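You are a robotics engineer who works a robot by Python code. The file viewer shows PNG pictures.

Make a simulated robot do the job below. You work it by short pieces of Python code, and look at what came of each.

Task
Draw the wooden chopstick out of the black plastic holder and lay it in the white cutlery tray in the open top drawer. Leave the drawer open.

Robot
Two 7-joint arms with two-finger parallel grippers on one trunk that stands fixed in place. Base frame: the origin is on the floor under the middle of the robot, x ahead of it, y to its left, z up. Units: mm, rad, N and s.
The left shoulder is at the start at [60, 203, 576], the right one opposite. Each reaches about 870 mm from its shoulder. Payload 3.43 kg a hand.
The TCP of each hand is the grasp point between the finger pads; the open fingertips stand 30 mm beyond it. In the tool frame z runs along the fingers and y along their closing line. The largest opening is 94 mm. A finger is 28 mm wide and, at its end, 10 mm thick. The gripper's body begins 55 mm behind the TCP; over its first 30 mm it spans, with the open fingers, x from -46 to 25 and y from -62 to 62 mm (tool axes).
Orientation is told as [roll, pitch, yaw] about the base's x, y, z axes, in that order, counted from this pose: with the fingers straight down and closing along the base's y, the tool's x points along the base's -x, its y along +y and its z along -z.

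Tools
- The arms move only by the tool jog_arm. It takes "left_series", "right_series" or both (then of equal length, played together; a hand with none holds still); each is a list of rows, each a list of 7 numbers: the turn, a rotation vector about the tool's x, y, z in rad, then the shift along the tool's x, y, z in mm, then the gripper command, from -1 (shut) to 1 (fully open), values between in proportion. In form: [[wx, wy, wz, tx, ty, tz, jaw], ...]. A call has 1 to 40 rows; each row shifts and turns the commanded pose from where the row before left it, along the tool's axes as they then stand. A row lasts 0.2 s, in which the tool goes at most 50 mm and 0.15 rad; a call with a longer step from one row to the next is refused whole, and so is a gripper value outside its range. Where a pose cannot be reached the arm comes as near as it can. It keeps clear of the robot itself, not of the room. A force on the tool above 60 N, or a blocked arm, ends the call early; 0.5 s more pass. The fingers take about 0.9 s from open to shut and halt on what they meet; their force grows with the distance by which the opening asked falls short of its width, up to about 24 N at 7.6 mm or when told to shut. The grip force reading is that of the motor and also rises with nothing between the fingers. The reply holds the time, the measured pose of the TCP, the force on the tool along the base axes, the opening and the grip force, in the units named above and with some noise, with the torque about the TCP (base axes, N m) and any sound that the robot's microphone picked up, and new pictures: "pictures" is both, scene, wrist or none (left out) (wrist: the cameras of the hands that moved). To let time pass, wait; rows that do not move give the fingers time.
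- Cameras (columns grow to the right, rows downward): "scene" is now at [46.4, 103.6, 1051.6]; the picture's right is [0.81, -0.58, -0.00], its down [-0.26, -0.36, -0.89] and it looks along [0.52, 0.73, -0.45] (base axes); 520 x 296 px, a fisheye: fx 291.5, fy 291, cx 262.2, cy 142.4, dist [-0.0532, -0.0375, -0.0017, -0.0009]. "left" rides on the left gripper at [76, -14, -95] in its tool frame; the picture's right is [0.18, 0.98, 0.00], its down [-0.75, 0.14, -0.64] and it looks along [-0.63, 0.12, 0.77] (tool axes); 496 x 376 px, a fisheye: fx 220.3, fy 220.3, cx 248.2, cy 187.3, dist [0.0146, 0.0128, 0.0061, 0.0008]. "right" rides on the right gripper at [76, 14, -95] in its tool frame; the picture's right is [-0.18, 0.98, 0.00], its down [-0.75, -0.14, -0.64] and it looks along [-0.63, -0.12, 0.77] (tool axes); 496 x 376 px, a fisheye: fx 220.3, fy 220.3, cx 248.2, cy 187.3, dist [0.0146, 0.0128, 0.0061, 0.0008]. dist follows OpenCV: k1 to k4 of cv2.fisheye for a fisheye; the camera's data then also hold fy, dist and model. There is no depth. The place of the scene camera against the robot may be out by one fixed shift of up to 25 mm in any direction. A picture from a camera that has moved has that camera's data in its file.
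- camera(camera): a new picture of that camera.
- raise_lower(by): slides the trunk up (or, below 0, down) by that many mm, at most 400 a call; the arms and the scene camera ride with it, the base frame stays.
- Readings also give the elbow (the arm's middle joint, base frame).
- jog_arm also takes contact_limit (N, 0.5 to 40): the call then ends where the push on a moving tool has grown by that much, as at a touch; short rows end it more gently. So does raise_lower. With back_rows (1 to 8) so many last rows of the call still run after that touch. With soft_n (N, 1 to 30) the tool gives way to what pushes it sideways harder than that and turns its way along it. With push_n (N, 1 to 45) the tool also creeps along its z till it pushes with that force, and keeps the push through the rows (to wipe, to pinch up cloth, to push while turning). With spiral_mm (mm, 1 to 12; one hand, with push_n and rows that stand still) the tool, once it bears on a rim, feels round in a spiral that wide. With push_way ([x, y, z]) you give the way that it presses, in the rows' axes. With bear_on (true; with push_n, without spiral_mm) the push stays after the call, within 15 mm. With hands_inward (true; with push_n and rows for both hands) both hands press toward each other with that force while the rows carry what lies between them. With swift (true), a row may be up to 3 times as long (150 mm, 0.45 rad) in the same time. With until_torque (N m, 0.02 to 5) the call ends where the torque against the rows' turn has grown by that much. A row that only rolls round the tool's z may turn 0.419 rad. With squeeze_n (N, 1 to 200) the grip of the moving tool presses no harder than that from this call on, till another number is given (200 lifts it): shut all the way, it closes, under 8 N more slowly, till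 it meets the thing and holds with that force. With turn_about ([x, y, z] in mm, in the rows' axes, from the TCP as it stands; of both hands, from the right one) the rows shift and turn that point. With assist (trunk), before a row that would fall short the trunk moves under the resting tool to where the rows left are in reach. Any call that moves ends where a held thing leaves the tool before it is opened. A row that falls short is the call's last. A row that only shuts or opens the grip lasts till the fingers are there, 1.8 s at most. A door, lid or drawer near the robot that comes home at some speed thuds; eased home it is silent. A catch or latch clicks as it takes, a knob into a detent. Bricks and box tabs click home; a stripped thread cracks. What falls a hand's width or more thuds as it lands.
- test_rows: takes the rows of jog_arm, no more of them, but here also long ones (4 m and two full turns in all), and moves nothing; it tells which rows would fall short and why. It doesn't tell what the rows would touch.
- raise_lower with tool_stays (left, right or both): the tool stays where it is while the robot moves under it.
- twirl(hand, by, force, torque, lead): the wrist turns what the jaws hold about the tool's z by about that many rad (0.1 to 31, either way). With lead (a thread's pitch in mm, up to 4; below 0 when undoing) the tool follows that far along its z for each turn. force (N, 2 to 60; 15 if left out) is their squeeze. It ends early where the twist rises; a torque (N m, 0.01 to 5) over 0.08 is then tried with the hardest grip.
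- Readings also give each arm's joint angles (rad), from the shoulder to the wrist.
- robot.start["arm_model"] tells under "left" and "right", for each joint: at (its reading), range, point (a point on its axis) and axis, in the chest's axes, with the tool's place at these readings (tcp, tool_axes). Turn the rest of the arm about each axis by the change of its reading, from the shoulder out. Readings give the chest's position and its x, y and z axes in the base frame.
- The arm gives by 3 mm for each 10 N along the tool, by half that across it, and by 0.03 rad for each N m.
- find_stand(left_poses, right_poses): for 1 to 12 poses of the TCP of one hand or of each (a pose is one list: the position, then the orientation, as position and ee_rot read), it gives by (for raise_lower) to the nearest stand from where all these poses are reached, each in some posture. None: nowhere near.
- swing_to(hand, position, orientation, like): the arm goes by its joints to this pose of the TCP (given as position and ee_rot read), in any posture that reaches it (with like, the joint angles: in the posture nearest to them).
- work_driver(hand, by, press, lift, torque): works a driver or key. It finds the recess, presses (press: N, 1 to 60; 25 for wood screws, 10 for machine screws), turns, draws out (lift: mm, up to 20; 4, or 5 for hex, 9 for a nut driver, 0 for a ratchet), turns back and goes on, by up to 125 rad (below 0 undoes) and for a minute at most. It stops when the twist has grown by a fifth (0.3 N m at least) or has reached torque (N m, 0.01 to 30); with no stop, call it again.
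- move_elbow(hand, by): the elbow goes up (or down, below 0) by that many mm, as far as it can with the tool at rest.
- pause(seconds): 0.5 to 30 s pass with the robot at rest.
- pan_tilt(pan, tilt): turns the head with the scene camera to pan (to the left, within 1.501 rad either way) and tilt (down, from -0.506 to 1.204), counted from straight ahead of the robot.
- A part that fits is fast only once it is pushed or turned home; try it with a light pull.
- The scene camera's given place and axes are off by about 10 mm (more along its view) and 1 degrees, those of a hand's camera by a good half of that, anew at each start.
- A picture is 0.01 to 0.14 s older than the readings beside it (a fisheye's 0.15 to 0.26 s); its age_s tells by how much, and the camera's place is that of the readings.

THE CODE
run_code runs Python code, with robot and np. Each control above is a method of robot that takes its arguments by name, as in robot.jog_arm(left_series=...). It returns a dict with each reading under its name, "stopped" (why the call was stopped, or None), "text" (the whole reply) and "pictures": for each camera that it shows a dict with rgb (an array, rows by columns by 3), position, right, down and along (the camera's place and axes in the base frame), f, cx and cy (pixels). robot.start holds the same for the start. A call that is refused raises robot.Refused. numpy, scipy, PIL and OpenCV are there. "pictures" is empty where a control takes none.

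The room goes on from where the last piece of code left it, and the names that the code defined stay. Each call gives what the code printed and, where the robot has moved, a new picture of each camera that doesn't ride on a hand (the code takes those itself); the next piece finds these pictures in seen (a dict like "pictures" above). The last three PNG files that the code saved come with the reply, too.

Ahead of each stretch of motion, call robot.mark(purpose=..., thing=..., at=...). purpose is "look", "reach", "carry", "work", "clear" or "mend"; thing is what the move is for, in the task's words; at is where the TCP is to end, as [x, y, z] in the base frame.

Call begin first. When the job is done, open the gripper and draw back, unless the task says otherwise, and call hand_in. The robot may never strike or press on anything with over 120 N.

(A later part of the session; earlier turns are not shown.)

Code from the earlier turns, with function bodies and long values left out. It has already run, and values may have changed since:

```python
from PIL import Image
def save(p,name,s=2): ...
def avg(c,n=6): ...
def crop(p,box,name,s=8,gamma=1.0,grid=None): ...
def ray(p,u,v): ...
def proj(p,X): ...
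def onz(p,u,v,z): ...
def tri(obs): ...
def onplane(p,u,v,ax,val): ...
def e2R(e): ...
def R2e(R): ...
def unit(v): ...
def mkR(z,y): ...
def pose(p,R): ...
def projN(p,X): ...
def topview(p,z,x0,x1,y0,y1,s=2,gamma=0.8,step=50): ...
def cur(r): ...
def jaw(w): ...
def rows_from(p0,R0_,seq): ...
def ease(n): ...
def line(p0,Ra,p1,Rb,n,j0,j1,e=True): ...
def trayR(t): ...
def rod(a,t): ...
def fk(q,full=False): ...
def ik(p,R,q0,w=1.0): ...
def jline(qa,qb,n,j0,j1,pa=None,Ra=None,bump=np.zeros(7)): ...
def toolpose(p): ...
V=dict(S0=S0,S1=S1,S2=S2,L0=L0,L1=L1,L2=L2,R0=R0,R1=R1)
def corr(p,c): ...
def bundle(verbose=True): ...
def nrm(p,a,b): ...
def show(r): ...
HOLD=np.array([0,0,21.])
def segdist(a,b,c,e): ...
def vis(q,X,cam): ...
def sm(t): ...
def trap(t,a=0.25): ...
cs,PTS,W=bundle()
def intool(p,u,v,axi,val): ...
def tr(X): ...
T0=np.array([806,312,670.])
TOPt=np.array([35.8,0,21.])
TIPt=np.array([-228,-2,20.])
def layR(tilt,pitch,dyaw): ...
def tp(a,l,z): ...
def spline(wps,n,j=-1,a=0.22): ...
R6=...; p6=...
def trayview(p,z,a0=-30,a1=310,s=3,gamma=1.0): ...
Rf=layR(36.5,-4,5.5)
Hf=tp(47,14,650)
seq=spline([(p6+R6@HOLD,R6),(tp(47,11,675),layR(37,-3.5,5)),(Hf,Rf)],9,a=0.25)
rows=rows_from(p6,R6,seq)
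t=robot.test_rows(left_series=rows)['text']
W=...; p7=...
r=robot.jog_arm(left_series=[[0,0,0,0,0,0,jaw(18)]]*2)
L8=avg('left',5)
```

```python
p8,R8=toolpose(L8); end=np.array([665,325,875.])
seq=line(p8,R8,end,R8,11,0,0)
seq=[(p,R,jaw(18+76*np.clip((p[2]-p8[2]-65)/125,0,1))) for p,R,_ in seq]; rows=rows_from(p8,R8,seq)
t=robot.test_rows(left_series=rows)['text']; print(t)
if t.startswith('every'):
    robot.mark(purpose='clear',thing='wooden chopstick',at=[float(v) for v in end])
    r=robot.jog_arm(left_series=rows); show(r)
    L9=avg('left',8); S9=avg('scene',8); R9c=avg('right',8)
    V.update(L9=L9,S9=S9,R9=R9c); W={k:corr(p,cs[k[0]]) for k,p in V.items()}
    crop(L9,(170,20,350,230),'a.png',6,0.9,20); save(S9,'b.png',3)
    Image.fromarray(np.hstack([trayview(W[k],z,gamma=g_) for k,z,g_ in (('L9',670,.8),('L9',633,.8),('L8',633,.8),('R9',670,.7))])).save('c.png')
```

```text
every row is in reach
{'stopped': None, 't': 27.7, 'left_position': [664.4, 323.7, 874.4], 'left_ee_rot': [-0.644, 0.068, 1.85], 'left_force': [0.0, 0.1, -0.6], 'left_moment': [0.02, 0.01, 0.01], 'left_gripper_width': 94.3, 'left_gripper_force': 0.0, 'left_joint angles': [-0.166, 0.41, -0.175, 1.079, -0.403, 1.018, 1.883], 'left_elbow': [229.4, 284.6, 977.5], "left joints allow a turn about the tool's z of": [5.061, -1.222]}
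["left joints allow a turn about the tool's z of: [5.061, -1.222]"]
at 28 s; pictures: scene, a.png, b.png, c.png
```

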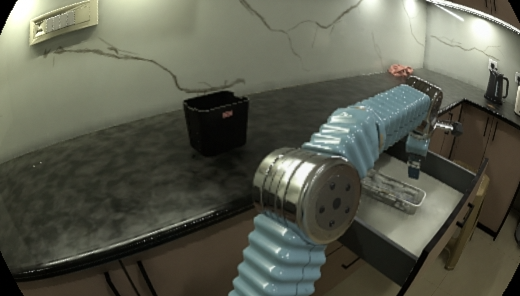

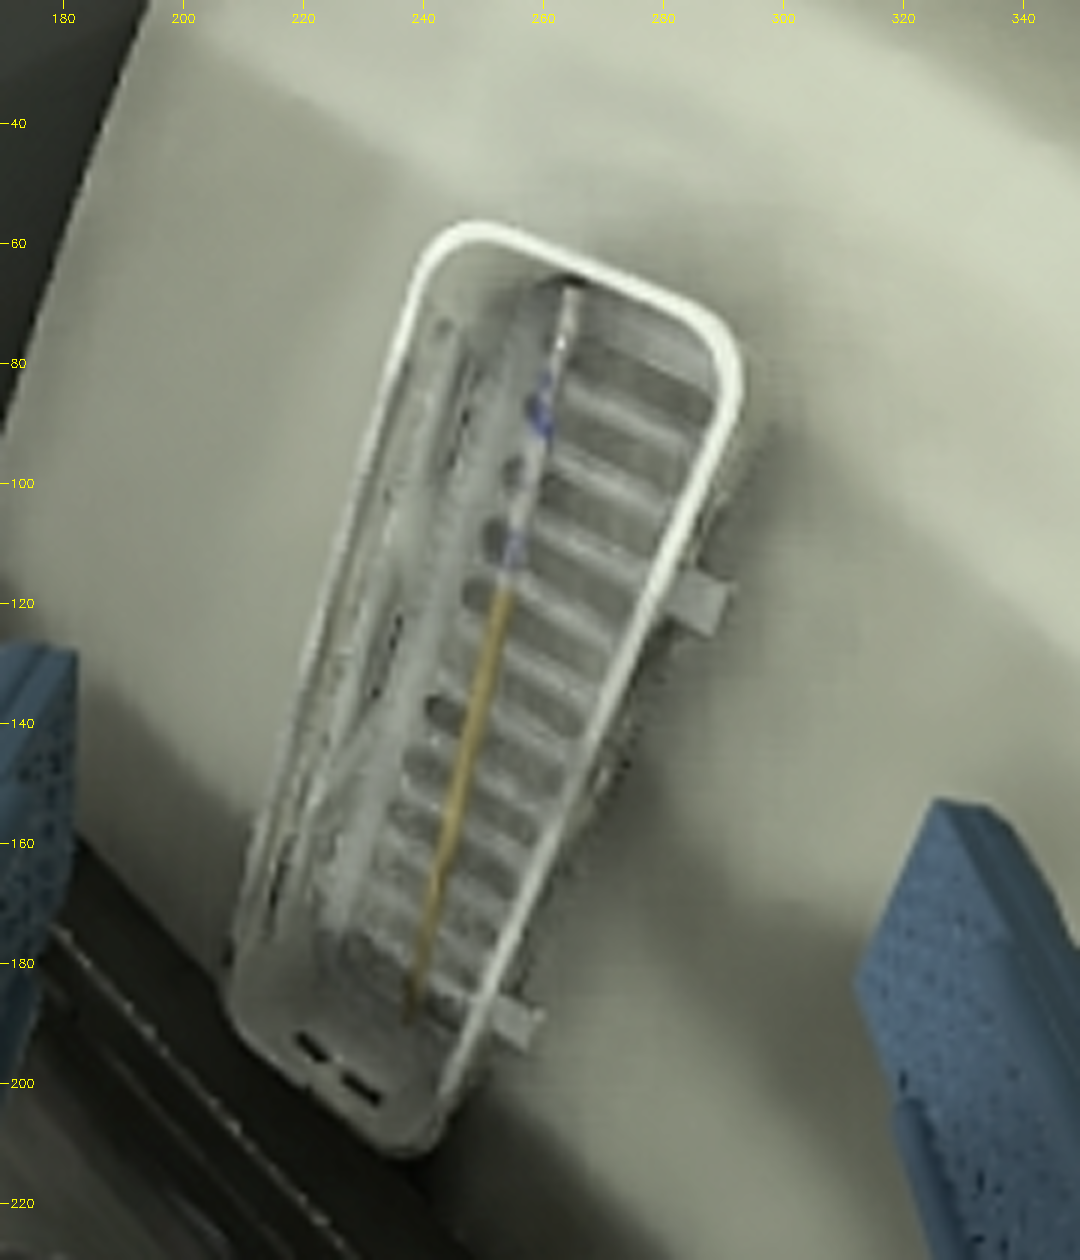

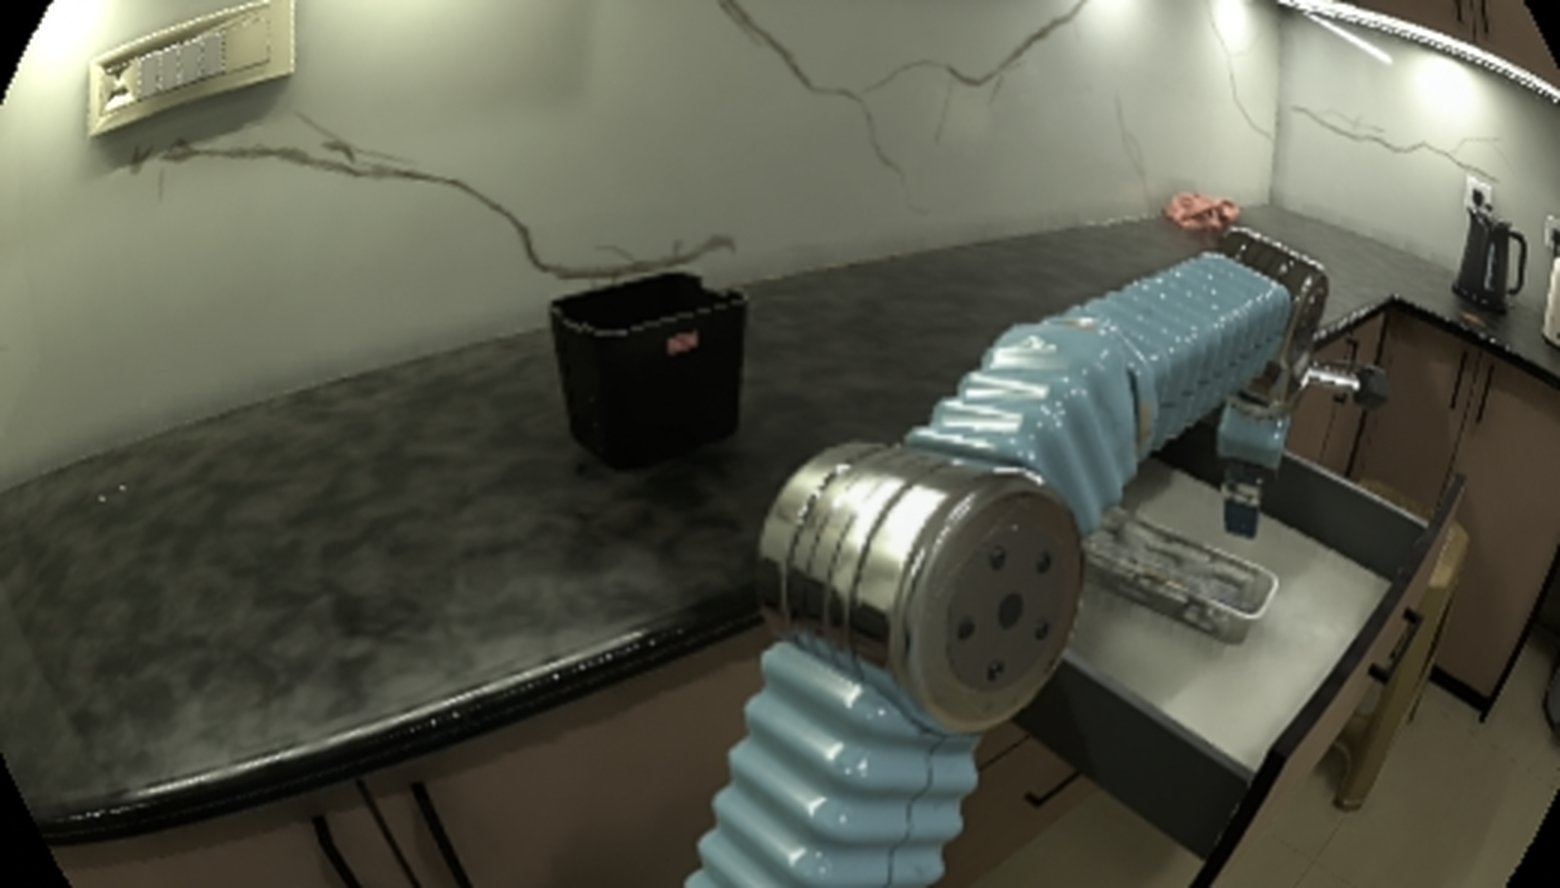

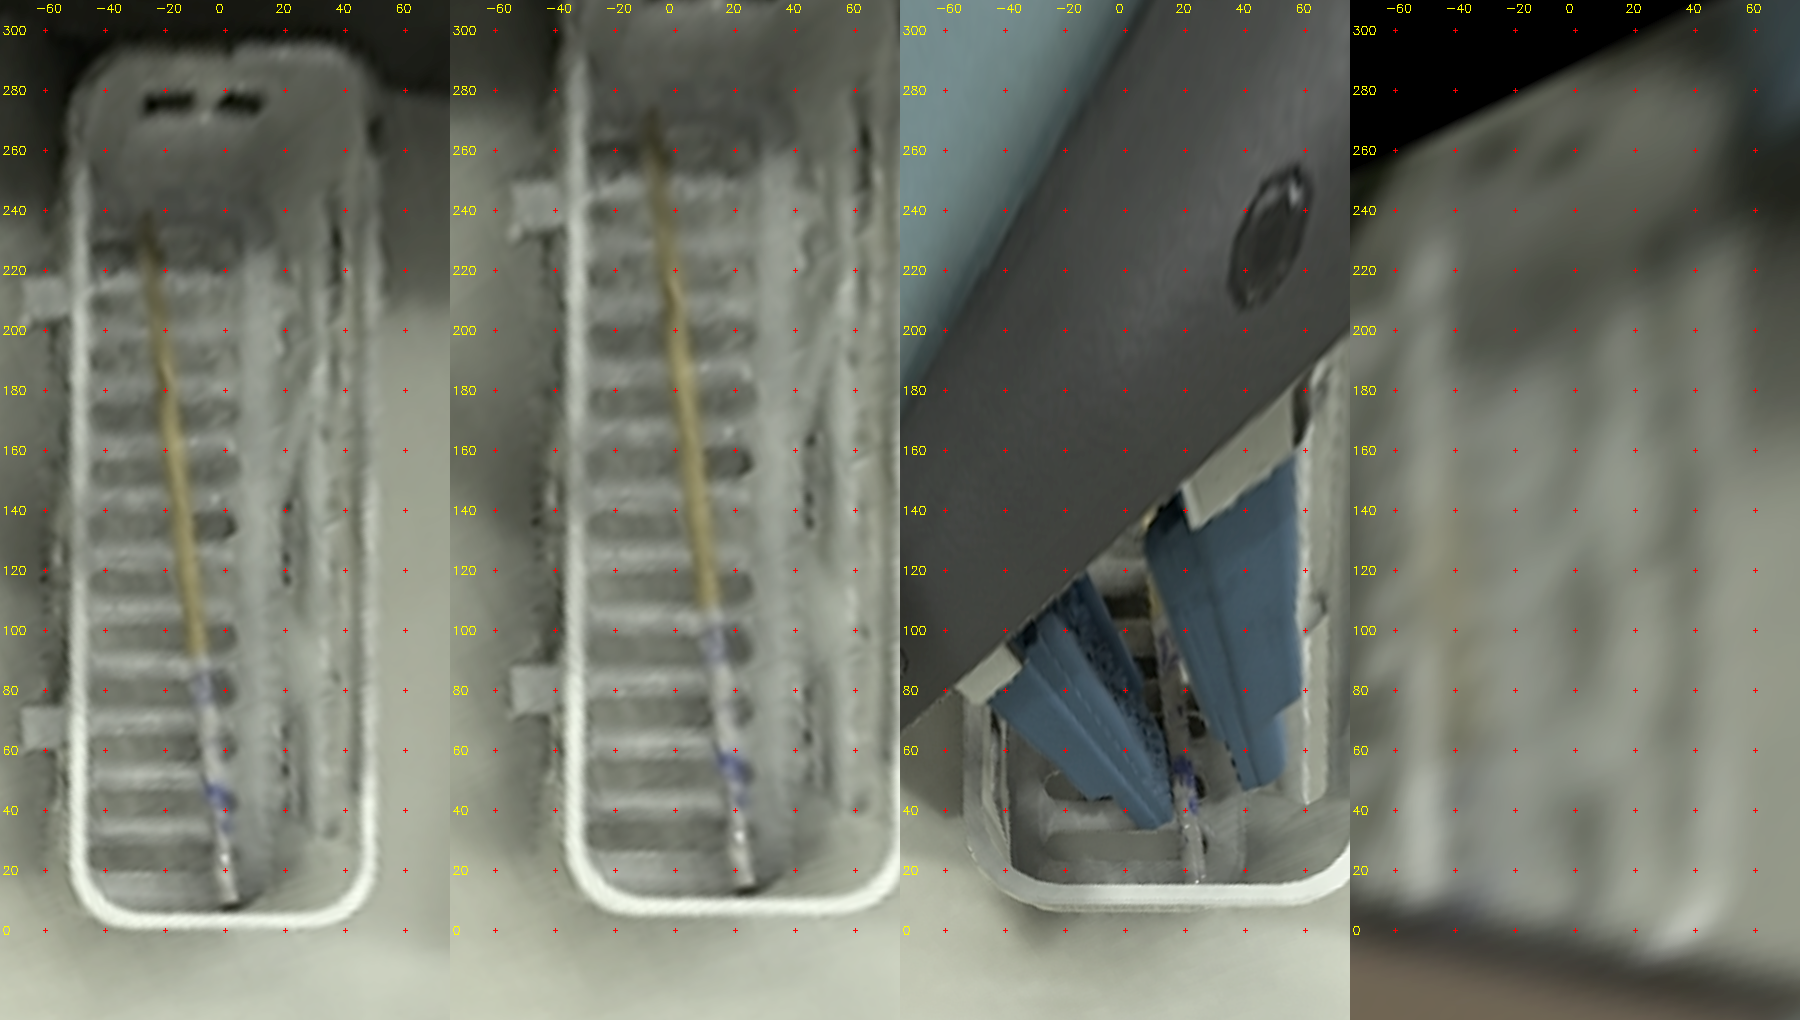

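Request:
hand_in()

```text
Handed in.
```

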